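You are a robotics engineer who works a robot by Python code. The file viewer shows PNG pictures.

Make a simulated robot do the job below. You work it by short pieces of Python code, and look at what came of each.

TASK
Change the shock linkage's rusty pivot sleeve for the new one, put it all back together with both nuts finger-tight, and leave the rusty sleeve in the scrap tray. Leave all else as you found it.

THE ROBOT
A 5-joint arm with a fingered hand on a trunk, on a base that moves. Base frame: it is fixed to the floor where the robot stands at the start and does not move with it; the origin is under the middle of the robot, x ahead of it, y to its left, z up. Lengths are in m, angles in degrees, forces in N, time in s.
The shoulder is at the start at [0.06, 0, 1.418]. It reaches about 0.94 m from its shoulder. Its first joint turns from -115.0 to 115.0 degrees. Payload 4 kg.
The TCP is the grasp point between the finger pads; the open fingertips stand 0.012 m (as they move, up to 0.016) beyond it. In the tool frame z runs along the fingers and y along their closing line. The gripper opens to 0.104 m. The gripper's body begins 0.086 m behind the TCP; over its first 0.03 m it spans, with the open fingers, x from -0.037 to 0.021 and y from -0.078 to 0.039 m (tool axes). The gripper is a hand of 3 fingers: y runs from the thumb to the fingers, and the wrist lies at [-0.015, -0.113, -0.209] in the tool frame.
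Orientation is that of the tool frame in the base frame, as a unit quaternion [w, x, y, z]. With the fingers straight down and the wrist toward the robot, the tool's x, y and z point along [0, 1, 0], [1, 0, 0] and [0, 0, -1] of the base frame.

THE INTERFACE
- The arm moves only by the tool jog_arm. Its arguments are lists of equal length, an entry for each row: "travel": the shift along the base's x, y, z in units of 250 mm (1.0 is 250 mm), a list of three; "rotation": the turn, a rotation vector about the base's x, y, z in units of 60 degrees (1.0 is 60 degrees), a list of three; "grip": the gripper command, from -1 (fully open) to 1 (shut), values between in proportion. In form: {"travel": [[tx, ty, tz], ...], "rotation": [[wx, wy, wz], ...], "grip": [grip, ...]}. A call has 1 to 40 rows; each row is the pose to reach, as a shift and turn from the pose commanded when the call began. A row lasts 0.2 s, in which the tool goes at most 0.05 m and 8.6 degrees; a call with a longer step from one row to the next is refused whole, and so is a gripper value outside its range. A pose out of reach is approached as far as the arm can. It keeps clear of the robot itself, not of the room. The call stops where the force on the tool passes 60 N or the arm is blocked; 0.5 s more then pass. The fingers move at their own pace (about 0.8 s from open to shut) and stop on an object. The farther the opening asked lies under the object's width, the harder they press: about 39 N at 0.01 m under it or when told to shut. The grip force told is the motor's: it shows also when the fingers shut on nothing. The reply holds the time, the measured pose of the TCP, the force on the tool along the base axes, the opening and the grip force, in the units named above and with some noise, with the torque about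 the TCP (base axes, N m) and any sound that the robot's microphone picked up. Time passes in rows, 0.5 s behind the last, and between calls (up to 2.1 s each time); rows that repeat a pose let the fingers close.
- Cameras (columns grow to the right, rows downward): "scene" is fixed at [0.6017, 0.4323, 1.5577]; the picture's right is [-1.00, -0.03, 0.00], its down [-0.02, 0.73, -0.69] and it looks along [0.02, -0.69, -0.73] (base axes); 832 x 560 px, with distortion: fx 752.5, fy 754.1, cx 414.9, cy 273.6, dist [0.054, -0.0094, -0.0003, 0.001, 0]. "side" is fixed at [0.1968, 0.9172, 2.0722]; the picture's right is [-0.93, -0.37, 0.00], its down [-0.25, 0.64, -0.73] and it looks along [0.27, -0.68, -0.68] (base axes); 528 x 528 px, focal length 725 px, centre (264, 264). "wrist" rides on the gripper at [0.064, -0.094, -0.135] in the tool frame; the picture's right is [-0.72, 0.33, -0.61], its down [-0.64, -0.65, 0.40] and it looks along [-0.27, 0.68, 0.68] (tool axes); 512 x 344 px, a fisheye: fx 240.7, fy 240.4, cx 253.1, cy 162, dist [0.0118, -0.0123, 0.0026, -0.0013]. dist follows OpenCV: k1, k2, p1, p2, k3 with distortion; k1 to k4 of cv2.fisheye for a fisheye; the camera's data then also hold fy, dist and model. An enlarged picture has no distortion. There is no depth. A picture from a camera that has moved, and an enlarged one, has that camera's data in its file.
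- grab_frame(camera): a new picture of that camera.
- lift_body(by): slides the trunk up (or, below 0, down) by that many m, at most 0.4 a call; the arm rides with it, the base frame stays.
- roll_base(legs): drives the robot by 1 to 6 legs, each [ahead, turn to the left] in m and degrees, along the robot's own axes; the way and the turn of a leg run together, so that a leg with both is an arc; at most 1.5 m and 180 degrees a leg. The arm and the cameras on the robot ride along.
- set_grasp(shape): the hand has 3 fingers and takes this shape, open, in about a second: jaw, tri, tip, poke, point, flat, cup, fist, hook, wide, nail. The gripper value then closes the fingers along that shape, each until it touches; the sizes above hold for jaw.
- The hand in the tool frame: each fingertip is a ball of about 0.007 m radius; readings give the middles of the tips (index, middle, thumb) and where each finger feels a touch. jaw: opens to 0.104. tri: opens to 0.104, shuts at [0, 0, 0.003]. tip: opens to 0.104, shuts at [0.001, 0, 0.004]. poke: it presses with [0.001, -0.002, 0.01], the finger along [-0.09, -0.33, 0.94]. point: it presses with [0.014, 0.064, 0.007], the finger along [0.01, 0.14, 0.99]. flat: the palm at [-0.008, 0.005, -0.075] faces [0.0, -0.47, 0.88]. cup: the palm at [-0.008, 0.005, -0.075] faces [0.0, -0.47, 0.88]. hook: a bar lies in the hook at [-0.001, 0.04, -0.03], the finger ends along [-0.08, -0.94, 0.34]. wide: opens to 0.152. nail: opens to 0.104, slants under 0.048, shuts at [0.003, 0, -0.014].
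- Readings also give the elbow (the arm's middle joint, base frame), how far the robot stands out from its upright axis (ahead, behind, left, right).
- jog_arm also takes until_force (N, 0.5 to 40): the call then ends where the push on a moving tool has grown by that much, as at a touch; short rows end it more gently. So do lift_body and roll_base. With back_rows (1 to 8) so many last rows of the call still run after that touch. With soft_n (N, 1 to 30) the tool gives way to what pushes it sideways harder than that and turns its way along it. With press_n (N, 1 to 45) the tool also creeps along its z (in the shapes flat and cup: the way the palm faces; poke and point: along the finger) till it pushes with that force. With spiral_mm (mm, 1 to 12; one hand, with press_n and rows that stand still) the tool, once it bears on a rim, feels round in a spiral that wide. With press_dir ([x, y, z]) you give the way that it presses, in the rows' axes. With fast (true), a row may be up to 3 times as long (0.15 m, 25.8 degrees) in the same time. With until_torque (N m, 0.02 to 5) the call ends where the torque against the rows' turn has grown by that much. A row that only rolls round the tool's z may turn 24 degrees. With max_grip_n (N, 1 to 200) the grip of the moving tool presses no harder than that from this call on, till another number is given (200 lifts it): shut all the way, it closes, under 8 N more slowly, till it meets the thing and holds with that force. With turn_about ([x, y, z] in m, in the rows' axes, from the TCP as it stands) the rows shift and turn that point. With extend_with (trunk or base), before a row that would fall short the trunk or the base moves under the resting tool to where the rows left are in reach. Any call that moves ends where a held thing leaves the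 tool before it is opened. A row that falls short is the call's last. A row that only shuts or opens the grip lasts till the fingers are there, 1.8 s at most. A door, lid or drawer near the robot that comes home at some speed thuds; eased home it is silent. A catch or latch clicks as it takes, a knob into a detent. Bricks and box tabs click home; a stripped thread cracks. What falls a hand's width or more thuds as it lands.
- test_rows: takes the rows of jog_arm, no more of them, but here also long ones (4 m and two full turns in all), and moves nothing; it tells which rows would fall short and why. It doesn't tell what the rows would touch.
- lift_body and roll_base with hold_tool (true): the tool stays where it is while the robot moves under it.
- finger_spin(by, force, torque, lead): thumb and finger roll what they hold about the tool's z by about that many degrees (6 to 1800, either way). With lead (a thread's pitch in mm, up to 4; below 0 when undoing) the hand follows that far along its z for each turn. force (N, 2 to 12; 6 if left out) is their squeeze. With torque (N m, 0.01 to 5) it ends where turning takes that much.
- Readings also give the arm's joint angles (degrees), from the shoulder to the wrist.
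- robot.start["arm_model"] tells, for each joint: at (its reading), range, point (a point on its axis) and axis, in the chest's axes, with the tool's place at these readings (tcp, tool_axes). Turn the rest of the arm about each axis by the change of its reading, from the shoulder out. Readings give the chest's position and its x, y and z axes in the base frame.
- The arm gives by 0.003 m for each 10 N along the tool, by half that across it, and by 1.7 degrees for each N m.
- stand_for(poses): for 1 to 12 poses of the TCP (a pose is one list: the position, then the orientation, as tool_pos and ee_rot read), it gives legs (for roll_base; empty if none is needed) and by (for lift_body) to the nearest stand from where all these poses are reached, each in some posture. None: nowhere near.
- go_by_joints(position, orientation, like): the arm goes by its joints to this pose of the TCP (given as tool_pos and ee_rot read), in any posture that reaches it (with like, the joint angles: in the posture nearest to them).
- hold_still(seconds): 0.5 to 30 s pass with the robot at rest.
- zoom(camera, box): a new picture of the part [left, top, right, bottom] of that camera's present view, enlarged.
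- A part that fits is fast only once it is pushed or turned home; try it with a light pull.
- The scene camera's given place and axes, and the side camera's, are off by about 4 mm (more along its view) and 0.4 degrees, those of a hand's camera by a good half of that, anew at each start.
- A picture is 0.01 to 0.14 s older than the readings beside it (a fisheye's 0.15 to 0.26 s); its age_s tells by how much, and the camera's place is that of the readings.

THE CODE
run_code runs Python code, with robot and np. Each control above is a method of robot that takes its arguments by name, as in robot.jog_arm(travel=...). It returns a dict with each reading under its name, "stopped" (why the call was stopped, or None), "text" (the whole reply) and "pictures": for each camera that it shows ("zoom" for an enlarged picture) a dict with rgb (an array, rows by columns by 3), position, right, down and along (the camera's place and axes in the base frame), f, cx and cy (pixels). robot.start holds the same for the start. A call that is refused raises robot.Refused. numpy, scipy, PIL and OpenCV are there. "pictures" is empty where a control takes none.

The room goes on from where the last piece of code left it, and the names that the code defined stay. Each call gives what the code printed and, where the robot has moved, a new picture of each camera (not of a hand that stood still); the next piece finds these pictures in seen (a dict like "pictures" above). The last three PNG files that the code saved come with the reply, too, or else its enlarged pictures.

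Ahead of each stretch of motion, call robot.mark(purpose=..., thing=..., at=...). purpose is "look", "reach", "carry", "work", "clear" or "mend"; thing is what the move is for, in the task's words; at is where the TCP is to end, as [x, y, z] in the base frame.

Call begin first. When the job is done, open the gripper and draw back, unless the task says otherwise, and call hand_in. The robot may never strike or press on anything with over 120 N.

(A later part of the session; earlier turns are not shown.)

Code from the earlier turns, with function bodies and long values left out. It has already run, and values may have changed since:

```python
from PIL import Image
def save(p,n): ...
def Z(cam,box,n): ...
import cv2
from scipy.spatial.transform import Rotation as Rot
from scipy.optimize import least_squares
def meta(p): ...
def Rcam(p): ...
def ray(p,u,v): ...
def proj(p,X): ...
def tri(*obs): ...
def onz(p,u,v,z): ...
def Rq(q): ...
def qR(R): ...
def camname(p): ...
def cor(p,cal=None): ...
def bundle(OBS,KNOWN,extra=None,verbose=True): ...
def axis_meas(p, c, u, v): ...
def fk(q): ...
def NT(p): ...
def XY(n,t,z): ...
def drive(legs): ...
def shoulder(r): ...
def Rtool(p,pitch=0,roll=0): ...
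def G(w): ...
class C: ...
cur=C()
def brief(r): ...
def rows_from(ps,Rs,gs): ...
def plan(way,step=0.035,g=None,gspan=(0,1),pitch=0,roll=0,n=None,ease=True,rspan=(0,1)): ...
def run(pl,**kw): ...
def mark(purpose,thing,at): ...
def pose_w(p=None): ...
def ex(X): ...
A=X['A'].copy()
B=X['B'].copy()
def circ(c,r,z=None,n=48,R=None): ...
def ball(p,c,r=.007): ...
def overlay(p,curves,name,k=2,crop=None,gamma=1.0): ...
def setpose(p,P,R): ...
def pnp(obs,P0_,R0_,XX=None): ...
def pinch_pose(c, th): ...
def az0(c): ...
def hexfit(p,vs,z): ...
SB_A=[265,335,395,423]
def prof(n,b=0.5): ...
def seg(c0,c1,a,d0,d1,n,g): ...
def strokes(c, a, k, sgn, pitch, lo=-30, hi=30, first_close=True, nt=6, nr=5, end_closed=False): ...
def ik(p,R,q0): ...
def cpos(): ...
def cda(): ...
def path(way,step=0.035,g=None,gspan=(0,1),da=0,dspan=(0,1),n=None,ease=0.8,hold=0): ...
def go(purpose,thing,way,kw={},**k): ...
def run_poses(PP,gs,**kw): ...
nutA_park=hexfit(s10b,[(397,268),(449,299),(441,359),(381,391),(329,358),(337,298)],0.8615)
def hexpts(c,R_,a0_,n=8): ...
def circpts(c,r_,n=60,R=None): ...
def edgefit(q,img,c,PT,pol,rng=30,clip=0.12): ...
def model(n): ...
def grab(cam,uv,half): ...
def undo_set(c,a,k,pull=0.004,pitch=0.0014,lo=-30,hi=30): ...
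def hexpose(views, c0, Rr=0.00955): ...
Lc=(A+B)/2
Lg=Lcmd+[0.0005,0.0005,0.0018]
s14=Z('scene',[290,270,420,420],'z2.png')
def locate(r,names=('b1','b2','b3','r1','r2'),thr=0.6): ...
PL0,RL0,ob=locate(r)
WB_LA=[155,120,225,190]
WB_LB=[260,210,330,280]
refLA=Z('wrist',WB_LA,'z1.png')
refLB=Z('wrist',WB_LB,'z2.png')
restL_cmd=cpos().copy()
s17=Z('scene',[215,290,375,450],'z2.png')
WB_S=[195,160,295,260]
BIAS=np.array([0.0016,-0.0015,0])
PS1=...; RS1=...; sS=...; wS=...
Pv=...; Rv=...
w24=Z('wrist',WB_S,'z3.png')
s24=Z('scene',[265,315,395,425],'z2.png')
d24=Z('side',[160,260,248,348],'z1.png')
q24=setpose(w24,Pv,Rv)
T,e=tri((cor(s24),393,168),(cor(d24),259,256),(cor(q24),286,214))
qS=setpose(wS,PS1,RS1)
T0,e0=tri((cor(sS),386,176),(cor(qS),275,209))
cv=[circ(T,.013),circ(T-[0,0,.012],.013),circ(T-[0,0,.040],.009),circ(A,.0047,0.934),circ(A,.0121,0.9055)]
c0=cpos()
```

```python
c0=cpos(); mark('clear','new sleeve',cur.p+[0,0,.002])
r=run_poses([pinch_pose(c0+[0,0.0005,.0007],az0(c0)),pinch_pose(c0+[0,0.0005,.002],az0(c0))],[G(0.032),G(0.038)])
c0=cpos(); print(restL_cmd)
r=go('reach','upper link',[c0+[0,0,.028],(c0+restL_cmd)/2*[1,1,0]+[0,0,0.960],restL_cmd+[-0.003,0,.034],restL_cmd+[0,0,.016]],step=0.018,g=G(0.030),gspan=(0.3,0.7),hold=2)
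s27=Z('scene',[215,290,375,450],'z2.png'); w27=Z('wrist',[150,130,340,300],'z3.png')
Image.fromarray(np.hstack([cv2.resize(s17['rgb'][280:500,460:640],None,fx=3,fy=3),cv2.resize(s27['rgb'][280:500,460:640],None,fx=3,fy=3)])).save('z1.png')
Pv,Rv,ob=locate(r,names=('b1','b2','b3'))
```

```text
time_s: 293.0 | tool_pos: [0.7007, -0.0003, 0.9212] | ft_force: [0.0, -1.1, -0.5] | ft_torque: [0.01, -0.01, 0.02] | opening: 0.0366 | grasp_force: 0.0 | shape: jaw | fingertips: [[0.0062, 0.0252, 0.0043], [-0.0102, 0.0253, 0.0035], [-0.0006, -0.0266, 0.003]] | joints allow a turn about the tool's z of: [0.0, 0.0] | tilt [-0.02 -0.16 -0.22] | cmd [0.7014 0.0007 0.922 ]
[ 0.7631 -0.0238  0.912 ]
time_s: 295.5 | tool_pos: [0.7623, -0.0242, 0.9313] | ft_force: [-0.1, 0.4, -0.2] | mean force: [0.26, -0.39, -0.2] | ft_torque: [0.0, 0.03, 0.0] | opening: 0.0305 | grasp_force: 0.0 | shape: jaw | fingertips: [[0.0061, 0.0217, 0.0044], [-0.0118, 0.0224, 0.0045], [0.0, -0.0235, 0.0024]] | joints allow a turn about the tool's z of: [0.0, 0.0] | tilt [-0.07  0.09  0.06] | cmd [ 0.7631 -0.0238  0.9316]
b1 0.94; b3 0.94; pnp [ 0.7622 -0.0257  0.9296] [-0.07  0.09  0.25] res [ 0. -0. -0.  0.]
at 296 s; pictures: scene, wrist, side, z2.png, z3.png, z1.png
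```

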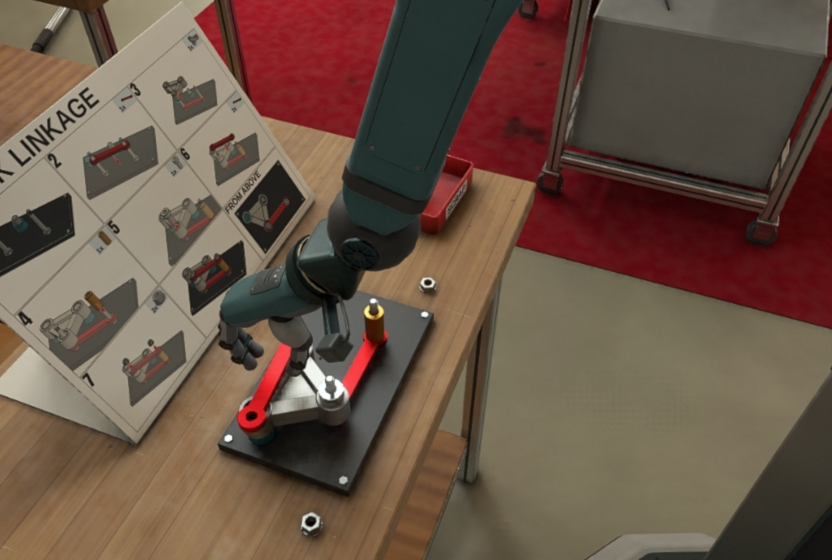

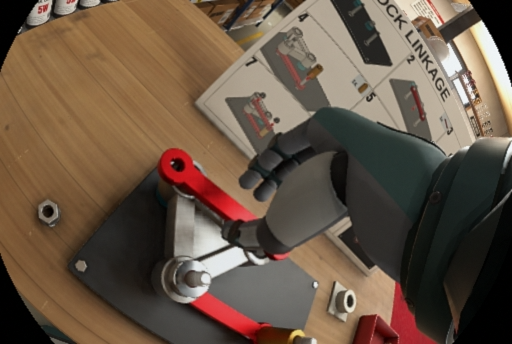

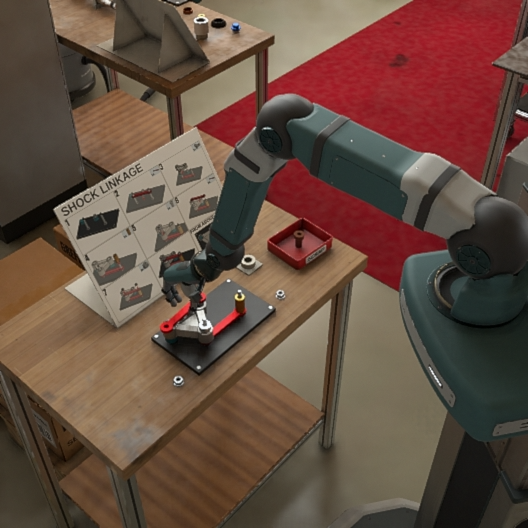

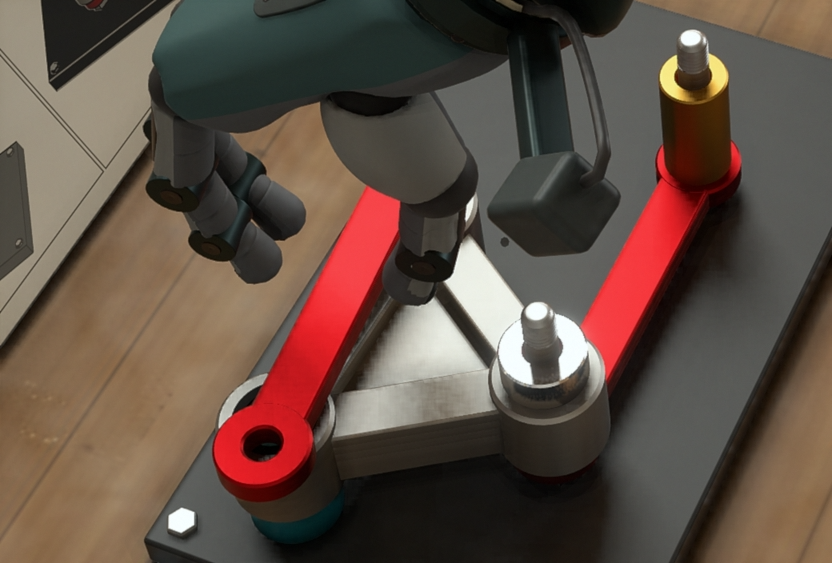

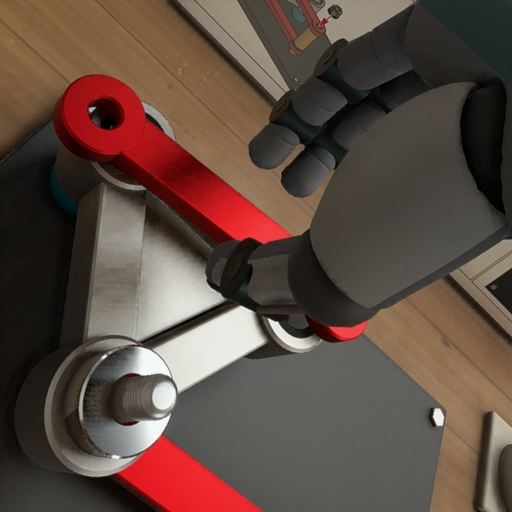

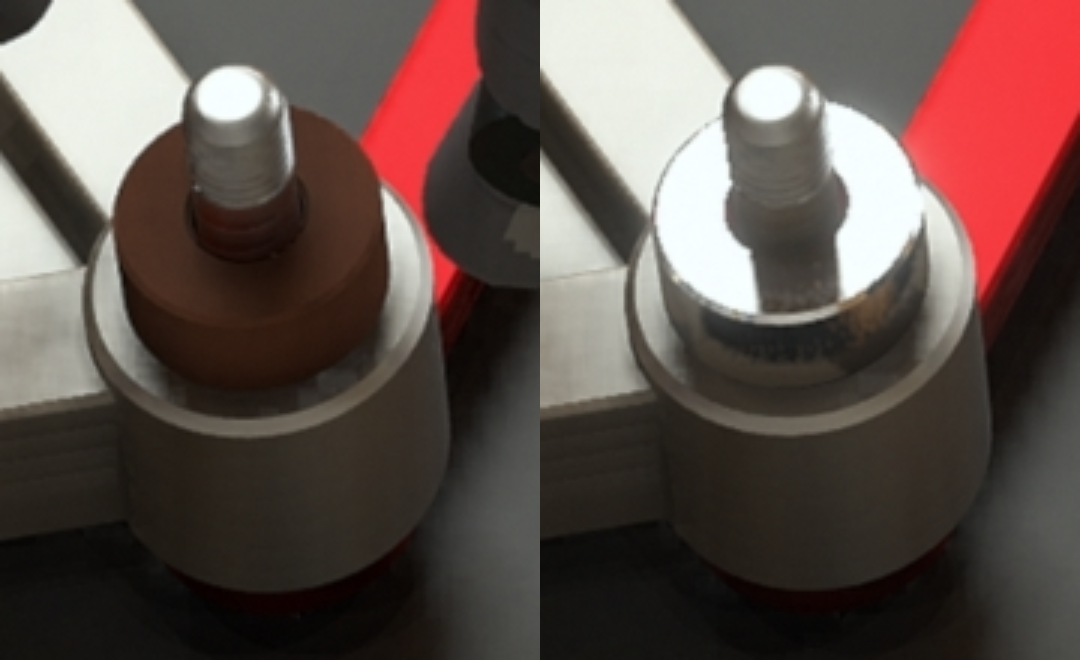

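```python
r=go('reach','upper link',[restL_cmd+[0,0.0003,0.0002]],n=4)
r=run_poses([(cur.p,cur.R)]*2,[G(0.008)]*2,max_grip_n=10)
a=Z('wrist',WB_LA,'z4.png')
ok=all(t is not None and t[2]<0.007 for t in r.get('touch',[None]))
print(ok)
if ok:
    c0=cpos(); hL=Lg+[-0.0005,-0.0005,0.0245]
    r=go('carry','upper link',[c0+[0,0,.02],(c0+hL)/2*[1,1,0]+[0,0,0.953],hL+[0.004,0.001,.004],hL],step=0.016,da=0.5,hold=2)
    Pv,Rv,ob=locate(r); print(PL0,np.degrees(Rot.from_matrix(Rv@RL0.T).as_rotvec()))
wLA=Z('wrist',WB_LA,'z4.png'); wLB=Z('wrist',WB_LB,'z5.png'); s28=Z('scene',[290,270,420,420],'z2.png'); d28=Z('side',[175,255,270,350],'z3.png')
Image.fromarray(np.vstack([np.hstack([refLA['rgb'],wLA['rgb']]),np.hstack([refLB['rgb'],wLB['rgb']])])).save('z1.png')
```

```text
time_s: 296.8 | tool_pos: [0.7625, -0.0227, 0.9155] | ft_force: [0.0, -0.1, 0.3] | ft_torque: [-0.01, 0.0, 0.03] | opening: 0.0305 | grasp_force: 0.0 | shape: jaw | fingertips: [[0.0061, 0.0217, 0.0044], [-0.0118, 0.0224, 0.0045], [0.0, -0.0235, 0.0024]] | joints allow a turn about the tool's z of: [0.0, 0.0] | tilt [0.02 0.16 0.08] | cmd [ 0.7631 -0.0235  0.9158]
time_s: 298.3 | tool_pos: [0.7625, -0.0228, 0.9151] | ft_force: [-0.5, 0.7, -0.5] | mean force: [-0.35, 0.01, 0.0] | ft_torque: [0.01, 0.0, 0.02] | opening: 0.0149 | grasp_force: 9.6 | shape: jaw | fingertips: [[0.0062, 0.0139, 0.0044], [-0.0108, 0.0132, 0.0033], [-0.0007, -0.0149, 0.0018]] | touch: [[0.0058, 0.0084, 0.0036], [-0.0113, 0.0085, 0.004], [0.0001, -0.0079, 0.002]] | joints allow a turn about the tool's z of: [0.0, 0.0] | tilt [0.   0.   0.09] | cmd [ 0.7631 -0.0235  0.9158]
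True
time_s: 301.1 | tool_pos: [0.6822, -0.0555, 0.9513] | ft_force: [-0.4, 0.9, -1.1] | mean force: [0.17, -0.19, -0.54] | ft_torque: [0.02, -0.02, 0.0] | opening: 0.0143 | grasp_force: 9.6 | shape: jaw | fingertips: [[0.0062, 0.0129, 0.0042], [-0.0108, 0.0132, 0.0033], [-0.0007, -0.0149, 0.0018]] | touch: [[0.005, 0.0085, 0.005], [-0.0105, 0.0074, 0.0034], [0.0003, -0.0092, 0.003]] | joints allow a turn about the tool's z of: [0.0, 0.0] | tilt [-0.32  0.06  0.45] | cmd [ 0.6836 -0.0544  0.9527]
b1 0.01; b2 0.94; b3 0.92; r1 0.91; r2 0.95; pnp [ 0.6841 -0.0568  0.9506] [0.2  0.48 0.53] res [ 1.  -0.8 -1.5 -1.   1.3  0.9 -0.7  0.6]
[ 0.6823 -0.0559  0.9263] [-0.1076 -0.1616  0.0123]
at 301 s; pictures: scene, wrist, side, z2.png, z3.png, z1.png
```

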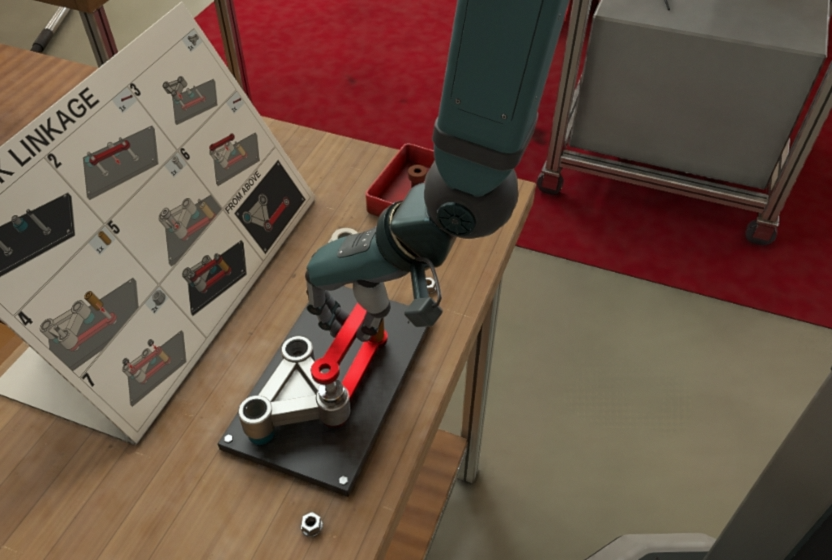

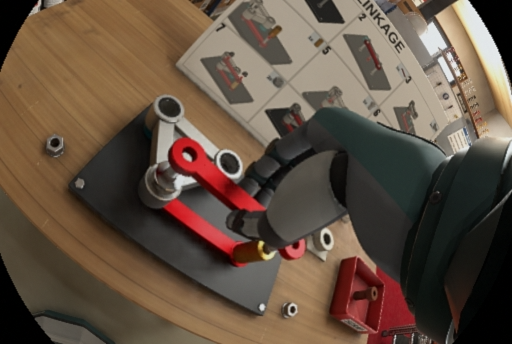

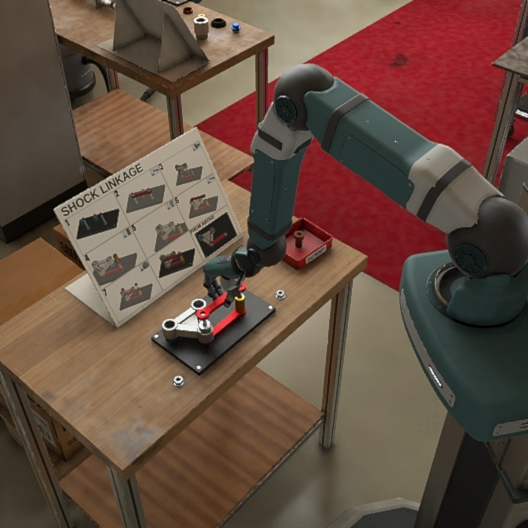

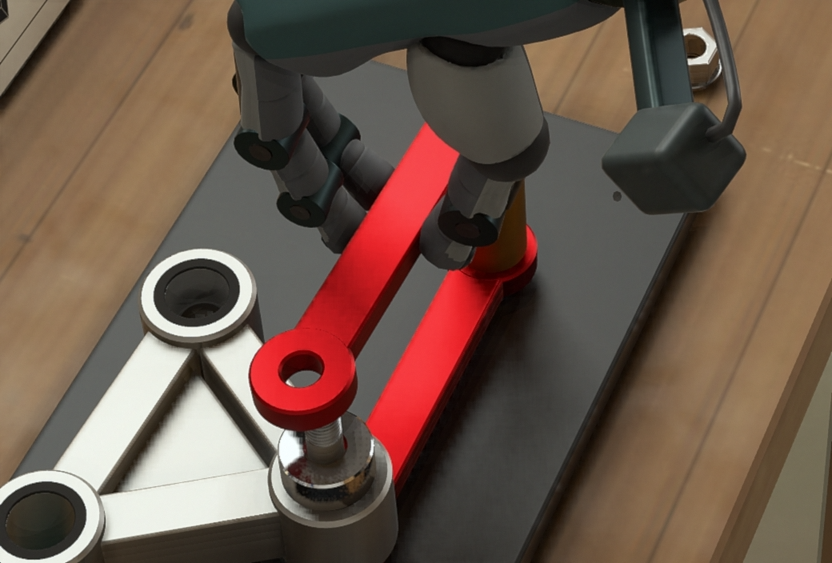

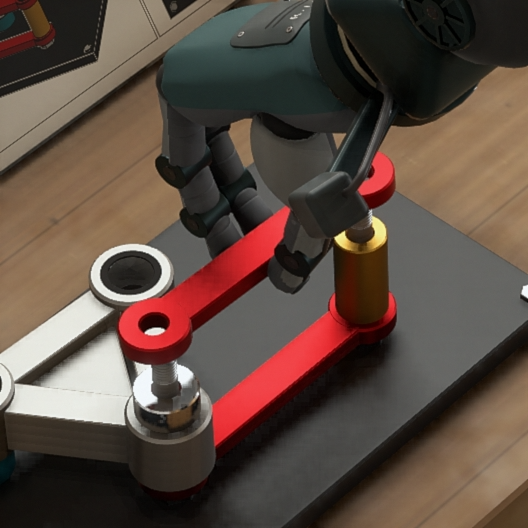

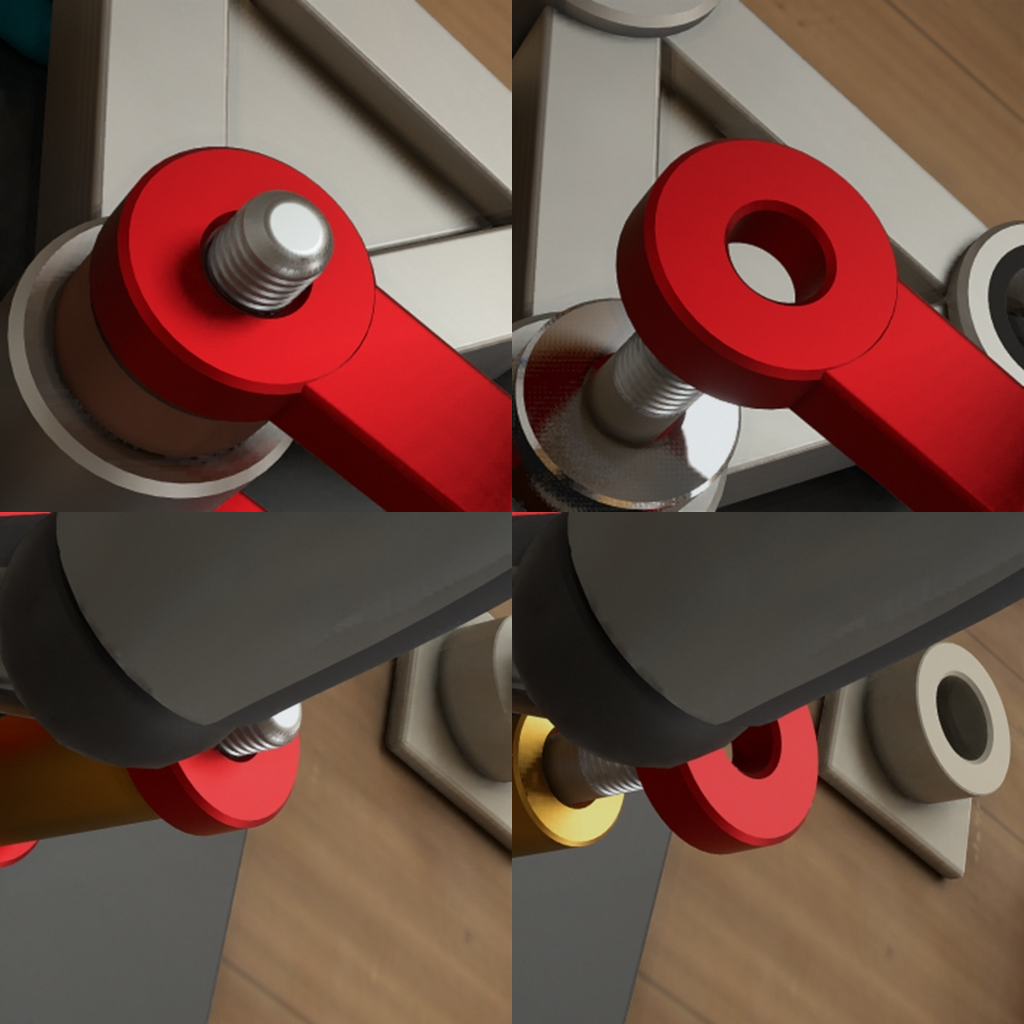

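```python
dB=Z('side',[225,270,260,305],'z4.png'); dA=Z('side',[186,298,221,333],'z5.png'); sA=Z('scene',[300,345,360,405],'z6.png')
def red(img):
    f=img.astype(float); return np.clip((f[...,0]-np.maximum(f[...,1],f[...,2]))/(f[...,0]+20),0,1)
qA=setpose(wLA,Pv,Rv); qB=setpose(wLB,Pv,Rv)
EA,e=tri((cor(s28),301,369),(cor(d28),155,324),(cor(qA),269,252)); print(EA,e,EA-A)
print('ref',tri((cor(s14),322,431),(cor(setpose(refLA,PL0,RL0)),256,265)))
EB=B.copy();EB[2]=EA[2]
cv=lambda E:[circ(E,.0135,E[2]-.0007),circ(E,.0058),circ(E,.0135,E[2]-.0083)]
overlay(qB,cv(EB)+[circ(B,.0047,.930)],'z1.png',crop=(0,120,400,400)); overlay(dB,cv(EB)+[circ(B,.0047,.930)],'z2.png',k=1); overlay(qA,cv(EA)+[circ(A,.0047,.930)],'z3.png',k=1)
```

```text
[ 0.706  -0.0057  0.9516] [0.0003 0.0005 0.0008] [ 0.004  -0.0023  0.0127]
ref (array([ 0.7026, -0.0039,  0.9269]), array([0.0007, 0.0007]))
at 301 s; pictures: z1.png, z2.png, z3.png
```

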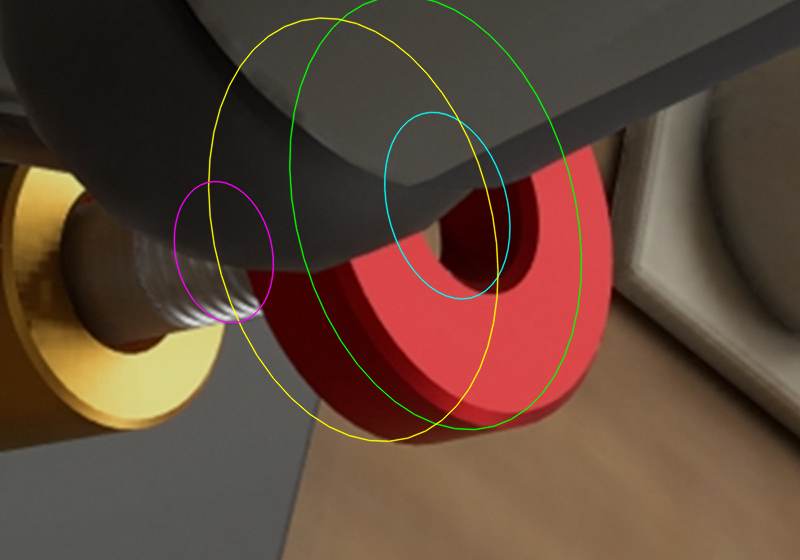

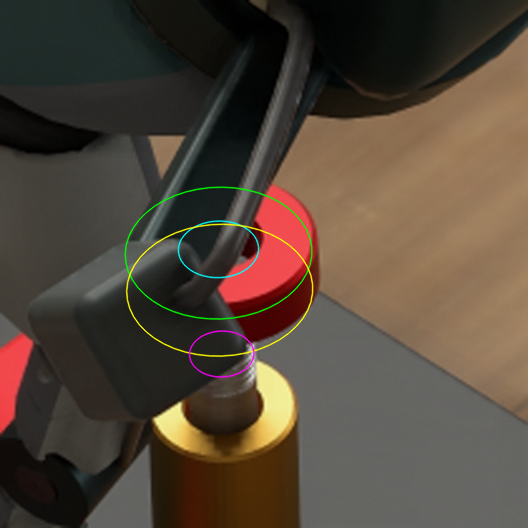

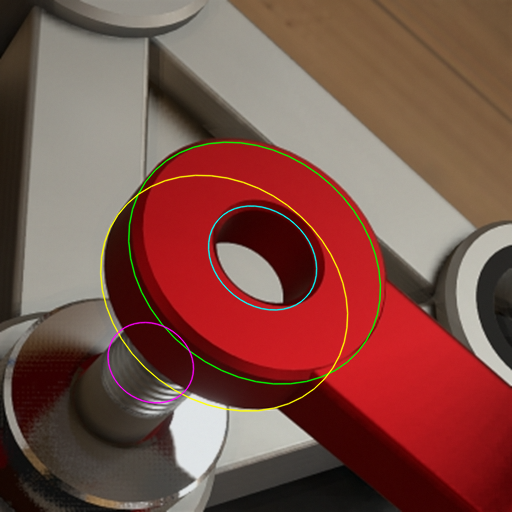

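```python
oB_w=proj(cor(qB),EB)+[15,-2]; oB_d=proj(cor(dB),EB)+[7,-13]
def fitlink(obsA,obsB,x0):
    def ends(x):
        u=np.array([np.sin(x[3])*np.cos(x[4]),np.cos(x[3])*np.cos(x[4]),np.sin(x[4])]); return x[:3]+.055*u,x[:3]-.055*u
    def res(x):
        a,b=ends(x); o=[]
        for E,obs in((a,obsA),(b,obsB)):
            for p,u,v in obs:
                q=cor(p); o+=list((proj(q,E)-[u,v])/q['f']*((E-q['position'])@q['along'])*1000/0.3)
        return np.array(o)
    s=least_squares(res,x0,x_scale=[1e-3]*3+[.01]*2); C=np.linalg.inv(s.jac.T@s.jac)
    a,b=ends(s.x); print('res',s.fun.round(1),'sd',np.sqrt(np.diag(C)))
    print('eyeA-A',a-A,'eyeB-B',b-B,'yaw',np.degrees(s.x[3]),'pitch',np.degrees(s.x[4])); return s.x
xl=fitlink([(s28,301,369),(d28,155,324),(qA,269,252)],[(qB,*oB_w),(dB,*oB_d)],np.r_[Lc[:2],0.951,np.radians(19.2),0])
print('stud line',np.degrees(np.arctan2(*(A-B)[:2])))
# same fit for the reference grip, on the studs
qrB=setpose(refLB,PL0,RL0)
overlay(qrB,cv(B*[1,1,0]+[0,0,.927])+[circ(B,.0047,.930)],'z1.png',crop=(0,120,400,400))
qrA=setpose(refLA,PL0,RL0); overlay(qrA,cv(A*[1,1,0]+[0,0,.927])+[circ(A,.0047,.930)],'z2.png',k=1)
```

```text
res [-0.3 -0.9 -1.2 -1.3 -1.8  1.9  0.3  1.4 -1.7  0.1] sd [0.0002 0.0004 0.0005 0.0036 0.0048]
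eyeA-A [ 0.0041 -0.0024  0.0126] eyeB-B [-0.0004 -0.0006  0.015 ] yaw 21.67246205667322 pitch -1.2056621400477041
stud line 19.17635386908576
at 301 s; pictures: z1.png, z2.png
```

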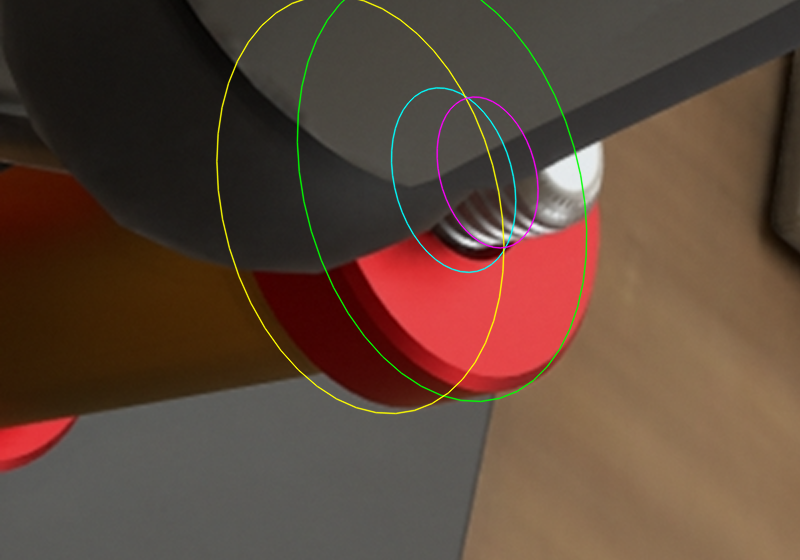

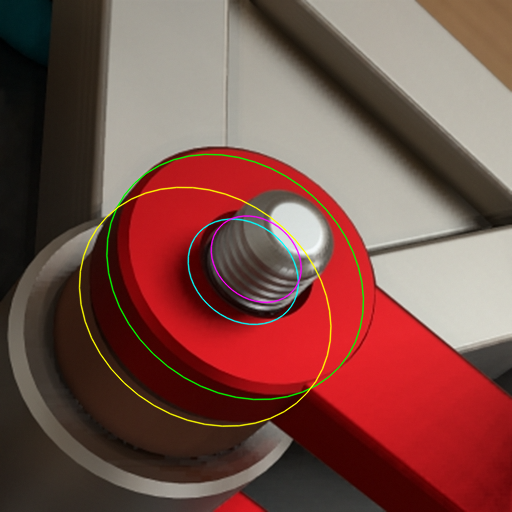

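```python
c0=cpos()
r=go('carry','upper link',[c0+[-0.0016,0.0013,-0.002]],n=2,ease=0,da=2.8,hold=2,kw=dict(until_force=3))
Pv,Rv,ob=locate(r)
wLA2=Z('wrist',WB_LA,'z4.png'); wLB2=Z('wrist',WB_LB,'z5.png'); s29=Z('scene',[290,270,420,420],'z2.png'); d29=Z('side',[175,255,270,350],'z3.png'); dB2=Z('side',[225,270,260,305],'z6.png')
def shift(p1,p2,box,rng=40):
    a=red(p1['rgb']).astype(np.float32); b=red(p2['rgb']).astype(np.float32)
    a=a*p1['rgb'][...,0]/255.;b=b*p2['rgb'][...,0]/255.
    x0,y0,x1,y1=box; t=a[y0:y1,x0:x1].astype(np.float32); X0,Y0=max(0,x0-rng),max(0,y0-rng); s=b[Y0:y1+rng,X0:x1+rng].astype(np.float32)
    m=cv2.matchTemplate(s,t,cv2.TM_CCOEFF_NORMED); j,i=np.unravel_index(m.argmax(),m.shape); return np.array([X0+i-x0,Y0+j-y0]),m.max()
sh=[shift(s28,s29,(245,325,360,425)),shift(d28,d29,(115,295,195,368)),shift(wLA,wLA2,(100,130,390,410)),shift(wLB,wLB2,(180,250,320,350)),shift(dB,dB2,(275,190,330,345))]; print(sh)
qA2=setpose(wLA2,Pv,Rv); qB2=setpose(wLB2,Pv,Rv)
xl=fitlink([(s29,*(sh[0][0]+[301,369])),(d29,*(sh[1][0]+[155,324])),(qA2,*(sh[2][0]+[269-6,252+4]))],[(qB2,*(oB_w+sh[3][0]+[-5,4])),(dB2,*(oB_d+sh[4][0]))],xl)
Image.fromarray(np.hstack([wLA2['rgb'],wLB2['rgb'],dB2['rgb'][:512,:512]])).save('z1.png'); save(s29,'z2.png'); save(d29,'z3.png')
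```

```text
time_s: 302.1 | tool_pos: [0.6804, -0.054, 0.9488] | ft_force: [0.0, 0.1, -0.2] | mean force: [-0.08, 0.42, -0.45] | ft_torque: [0.02, -0.02, -0.01] | opening: 0.0132 | grasp_force: 10.2 | shape: jaw | fingertips: [[0.0062, 0.0129, 0.0042], [-0.0108, 0.0132, 0.0033], [-0.0007, -0.0149, 0.0026]] | touch: [[0.006, 0.0071, 0.0043], [-0.011, 0.0082, 0.0044], [-0.001, -0.0085, 0.0021]] | joints allow a turn about the tool's z of: [0.0, 0.0] | tilt [-1.57  0.44  2.65] | cmd [ 0.682  -0.053   0.9507]
b1 0.01; b2 0.94; b3 0.9; r1 0.84; r2 0.91; pnp [ 0.6826 -0.0556  0.948 ] [-1.1   0.95  2.66] res [ 1.1 -0.7 -1.4 -1.1  1.2  0.9 -0.8  0.6]
[(array([22, 19]), np.float32(0.90793186)), (array([11, 17]), np.float32(0.99065334)), (array([-10,  20]), np.float32(0.97130615)), (array([ 3, -8]), np.float32(0.9850471)), (array([ 1, 22]), np.float32(0.7349876))]
res [-0.2 -0.5 -0.5 -0.6 -1.2  0.7 -2.5  4.3 -3.8 -3.4] sd [0.0002 0.0004 0.0005 0.0035 0.0048]
eyeA-A [-0.0015 -0.0001  0.0075] eyeB-B [ 0.0002 -0.0004  0.0119] yaw 18.26733674824384 pitch -2.2702544920201713
at 302 s; pictures: scene, wrist, side, z1.png, z2.png, z3.png
```

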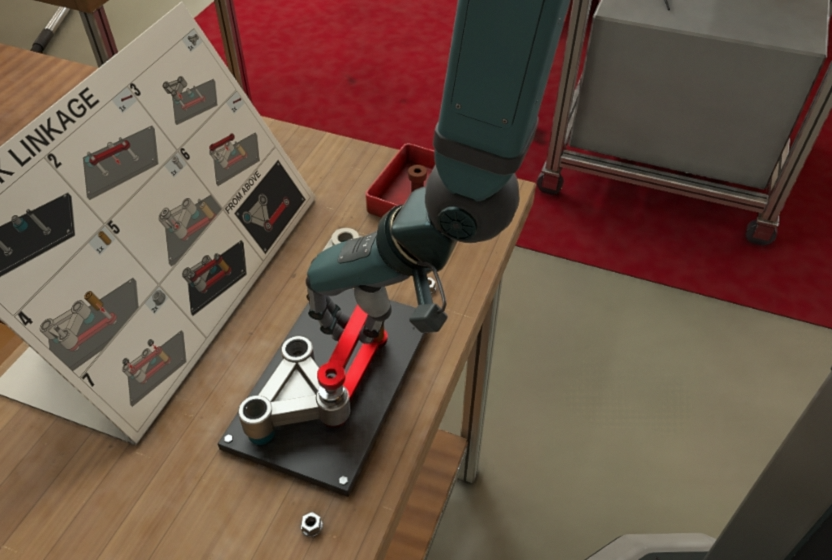

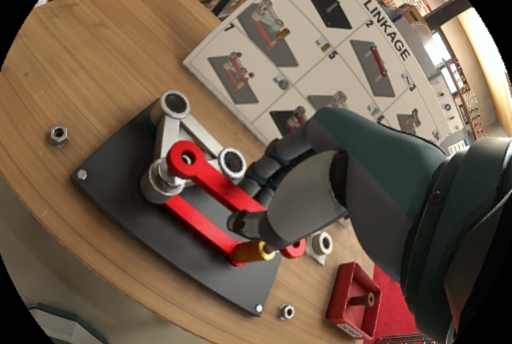

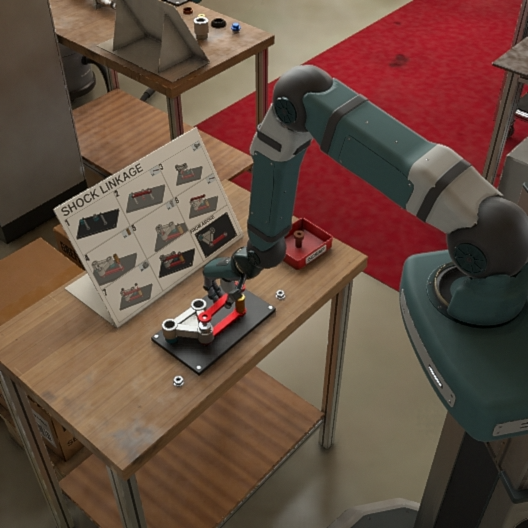

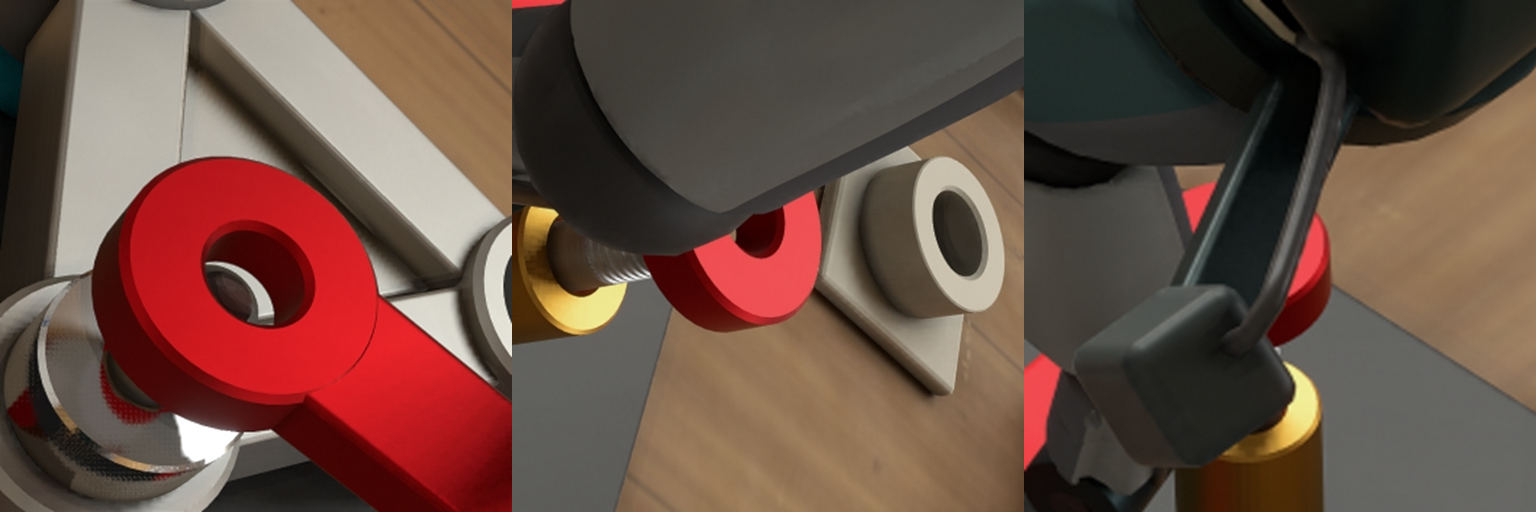

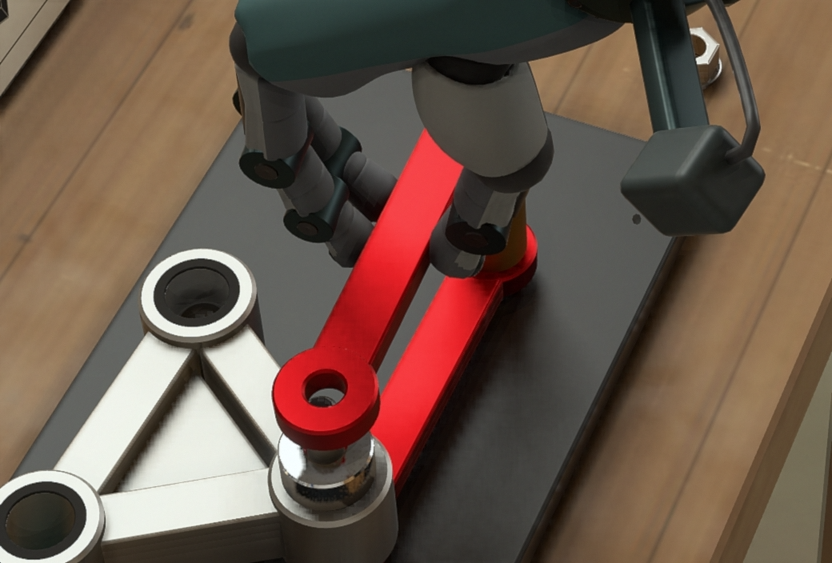

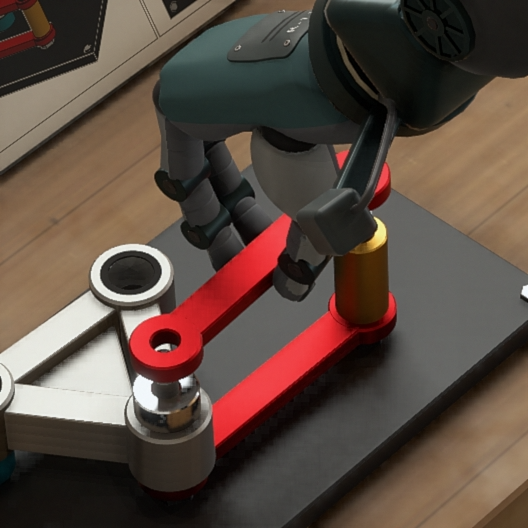

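```python
c0=cpos(); t=c0+[0.0005,0.0002,0]
PP=[pinch_pose(t-[0,0,z],az0(t)+d) for z,d in [(.001,2.0),(.0035,1.9),(.006,1.8),(.009,1.7),(.012,1.4),(.015,1.1),(.018,0.9),(.021,0.9),(.024,0.9),(.026,0.9)]]
mark('work','upper link',PP[-2][0])
r=run_poses(PP,[cur.g]*len(PP),until_force=5)
s30=Z('scene',[290,270,420,420],'z2.png'); w30=Z('wrist',[150,120,340,300],'z3.png')
```

```text
time_s: 304.9 | tool_pos: [0.6814, -0.053, 0.9272] | ft_force: [0.2, 0.1, 0.8] | ft_torque: [0.03, -0.01, 0.0] | opening: 0.0132 | grasp_force: 10.1 | shape: jaw | fingertips: [[0.0062, 0.0129, 0.0042], [-0.0108, 0.0132, 0.0033], [0.0, -0.0133, 0.0029]] | touch: [[0.0061, 0.0076, 0.0031], [-0.0114, 0.0075, 0.0033], [0.0002, -0.0091, 0.0029]] | joints allow a turn about the tool's z of: [0.0, 0.0] | stopped in row 10: the force on the tool changed by as much as was asked; the commanded pose now lies on the row's line, as far along as the tool got | tilt [-0.51 -0.08  0.79] | cmd [ 0.6825 -0.0529  0.9272]
at 305 s; pictures: scene, wrist, side, z2.png, z3.png
```

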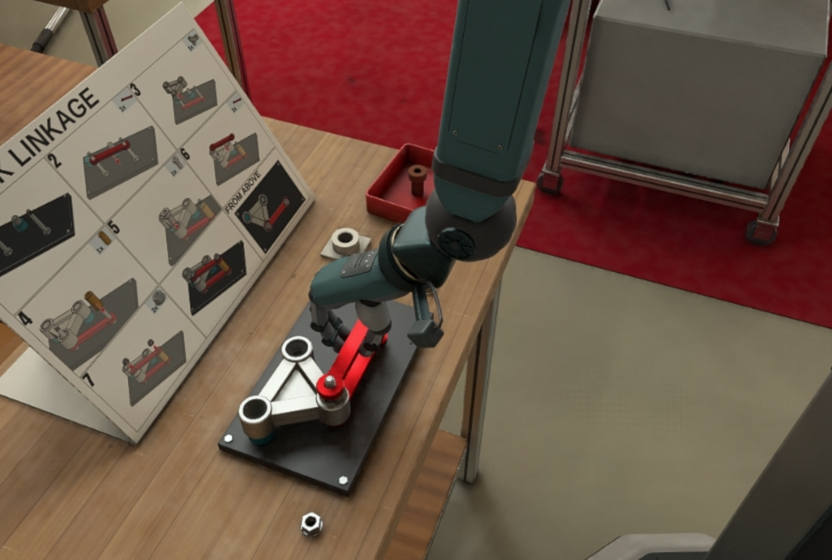

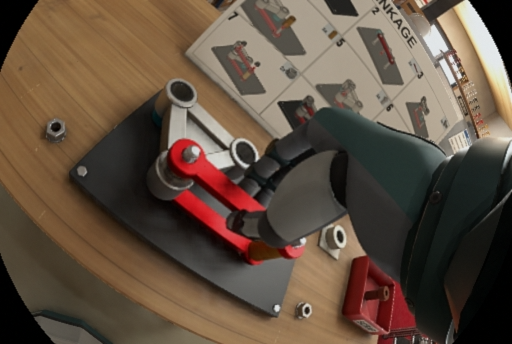

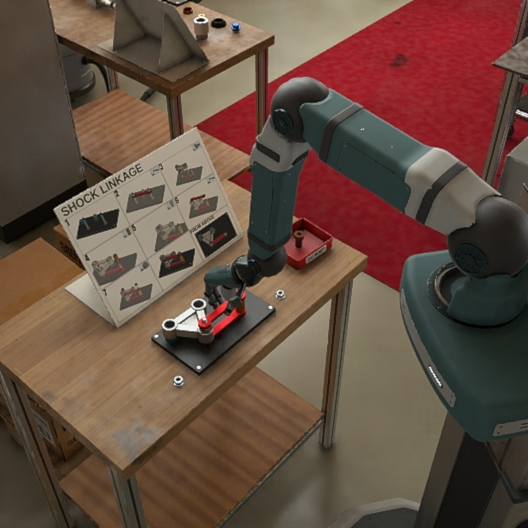

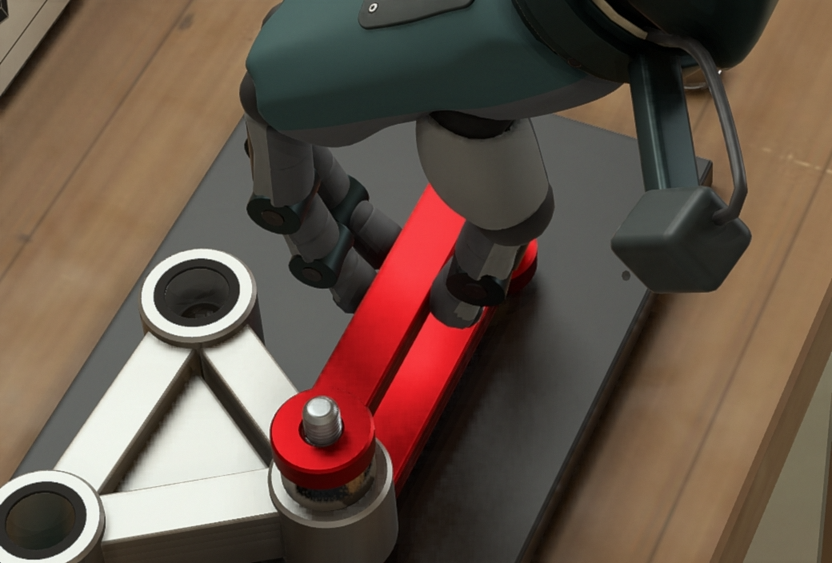

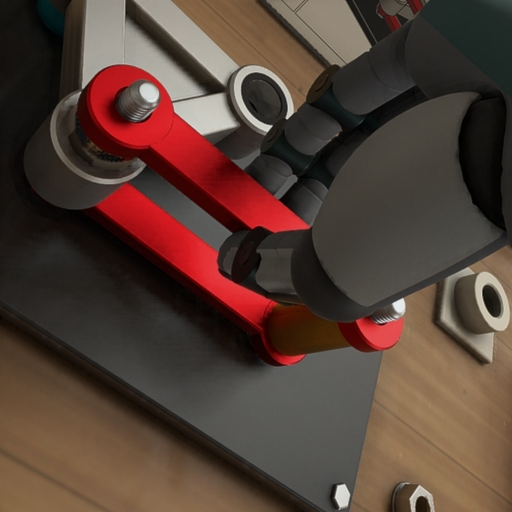

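```python
c0=cpos(); mark('clear','upper link',cur.p+[0,0,.002])
r=run_poses([pinch_pose(c0+[0,0,.0005],az0(c0)+.9),pinch_pose(c0+[0,0,.002],az0(c0)+.9)],[G(0.024),G(0.030)])
nAp=nutA_park[0]; daA=((nutA_park[1]+30-az0(nAp))+30)%60-30; print(daA)
Rz=Rtool(nAp); cPA=nAp+Rz@(BIAS+[0,0.0005,0])+[0.0008,0.001,0]; cPA[2]=0.8596; print(cPA)
c0=cpos()
r=go('reach','nut for the rocker pivot',[c0+[0,0,.028],XY(0.655,0.225,0.972),XY(0.64,0.315,0.945),cPA+[0,0,.03]],step=0.026,da=daA,g=G(0.07),gspan=(0.5,1))
r=robot.set_grasp(shape='tip'); brief(r); cur.g=-1.
r=go('reach','nut for the rocker pivot',[cPA+[0,0,.008]],n=5,da=daA,g=G(0.030),gspan=(0,0.8),hold=3)
Pv,Rv,ob=locate(r)
WB_N=[205,165,285,245]
w31=Z('wrist',WB_N,'z1.png'); s31=Z('scene',[250,470,380,558],'z2.png'); s31b=Z('scene',[290,270,420,420],'z3.png')
```

```text
time_s: 306.4 | tool_pos: [0.6825, -0.0529, 0.9286] | ft_force: [0.8, 0.2, 0.4] | ft_torque: [0.04, 0.01, -0.03] | opening: 0.0281 | grasp_force: 0.1 | shape: jaw | fingertips: [[0.0055, 0.0217, 0.0035], [-0.0122, 0.0218, 0.0045], [-0.0009, -0.0225, 0.0028]] | joints allow a turn about the tool's z of: [0.0, 0.0] | tilt [-0.67 -0.05  0.74] | cmd [ 0.6825 -0.0529  0.9292]
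2.272710399343218
[0.7133 0.1117 0.8596]
time_s: 309.6 | tool_pos: [0.7109, 0.112, 0.8928] | ft_force: [0.0, 0.0, -0.2] | ft_torque: [0.03, 0.03, 0.0] | opening: 0.0704 | grasp_force: 0.1 | shape: jaw | fingertips: [[0.0067, 0.0418, 0.0039], [-0.0112, 0.042, 0.0047], [-0.0001, -0.043, 0.003]] | joints allow a turn about the tool's z of: [0.0, 0.0] | tilt [-1.21  0.09  1.86] | cmd [0.7133 0.1118 0.8932]
time_s: 310.5 | tool_pos: [0.7109, 0.112, 0.8929] | ft_force: [0.1, 0.5, 0.0] | ft_torque: [0.02, 0.03, -0.05] | opening: 0.0983 | grasp_force: 0.0 | shape: tip | fingertips: [[0.0, 0.0592, 0.0015], [-0.0097, -0.0041, -0.0432], [0.0003, -0.0593, 0.0017]] | tilt [-1.21  0.09  1.86] | cmd [0.7133 0.1118 0.8932]
time_s: 312.5 | tool_pos: [0.712, 0.1137, 0.8708] | ft_force: [0.6, -0.5, 0.1] | mean force: [0.29, -0.06, -0.18] | ft_torque: [-0.02, -0.01, -0.02] | opening: 0.0309 | grasp_force: 0.0 | shape: tip | fingertips: [[0.0001, 0.0216, 0.0044], [-0.0089, -0.0039, -0.0466], [-0.0001, -0.0215, 0.0024]] | joints allow a turn about the tool's z of: [0.0, 0.0] | tilt [-1.21  0.09  1.67] | cmd [0.7133 0.1118 0.8712]
b1 0.32; b3 0.83; r1 0.02; r2 0.14; pnp [0.7111 0.111  0.8708] [-1.21  0.09  1.96] res [ 0. -0.]
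at 313 s; pictures: scene, wrist, side, z1.png, z2.png, z3.png
```

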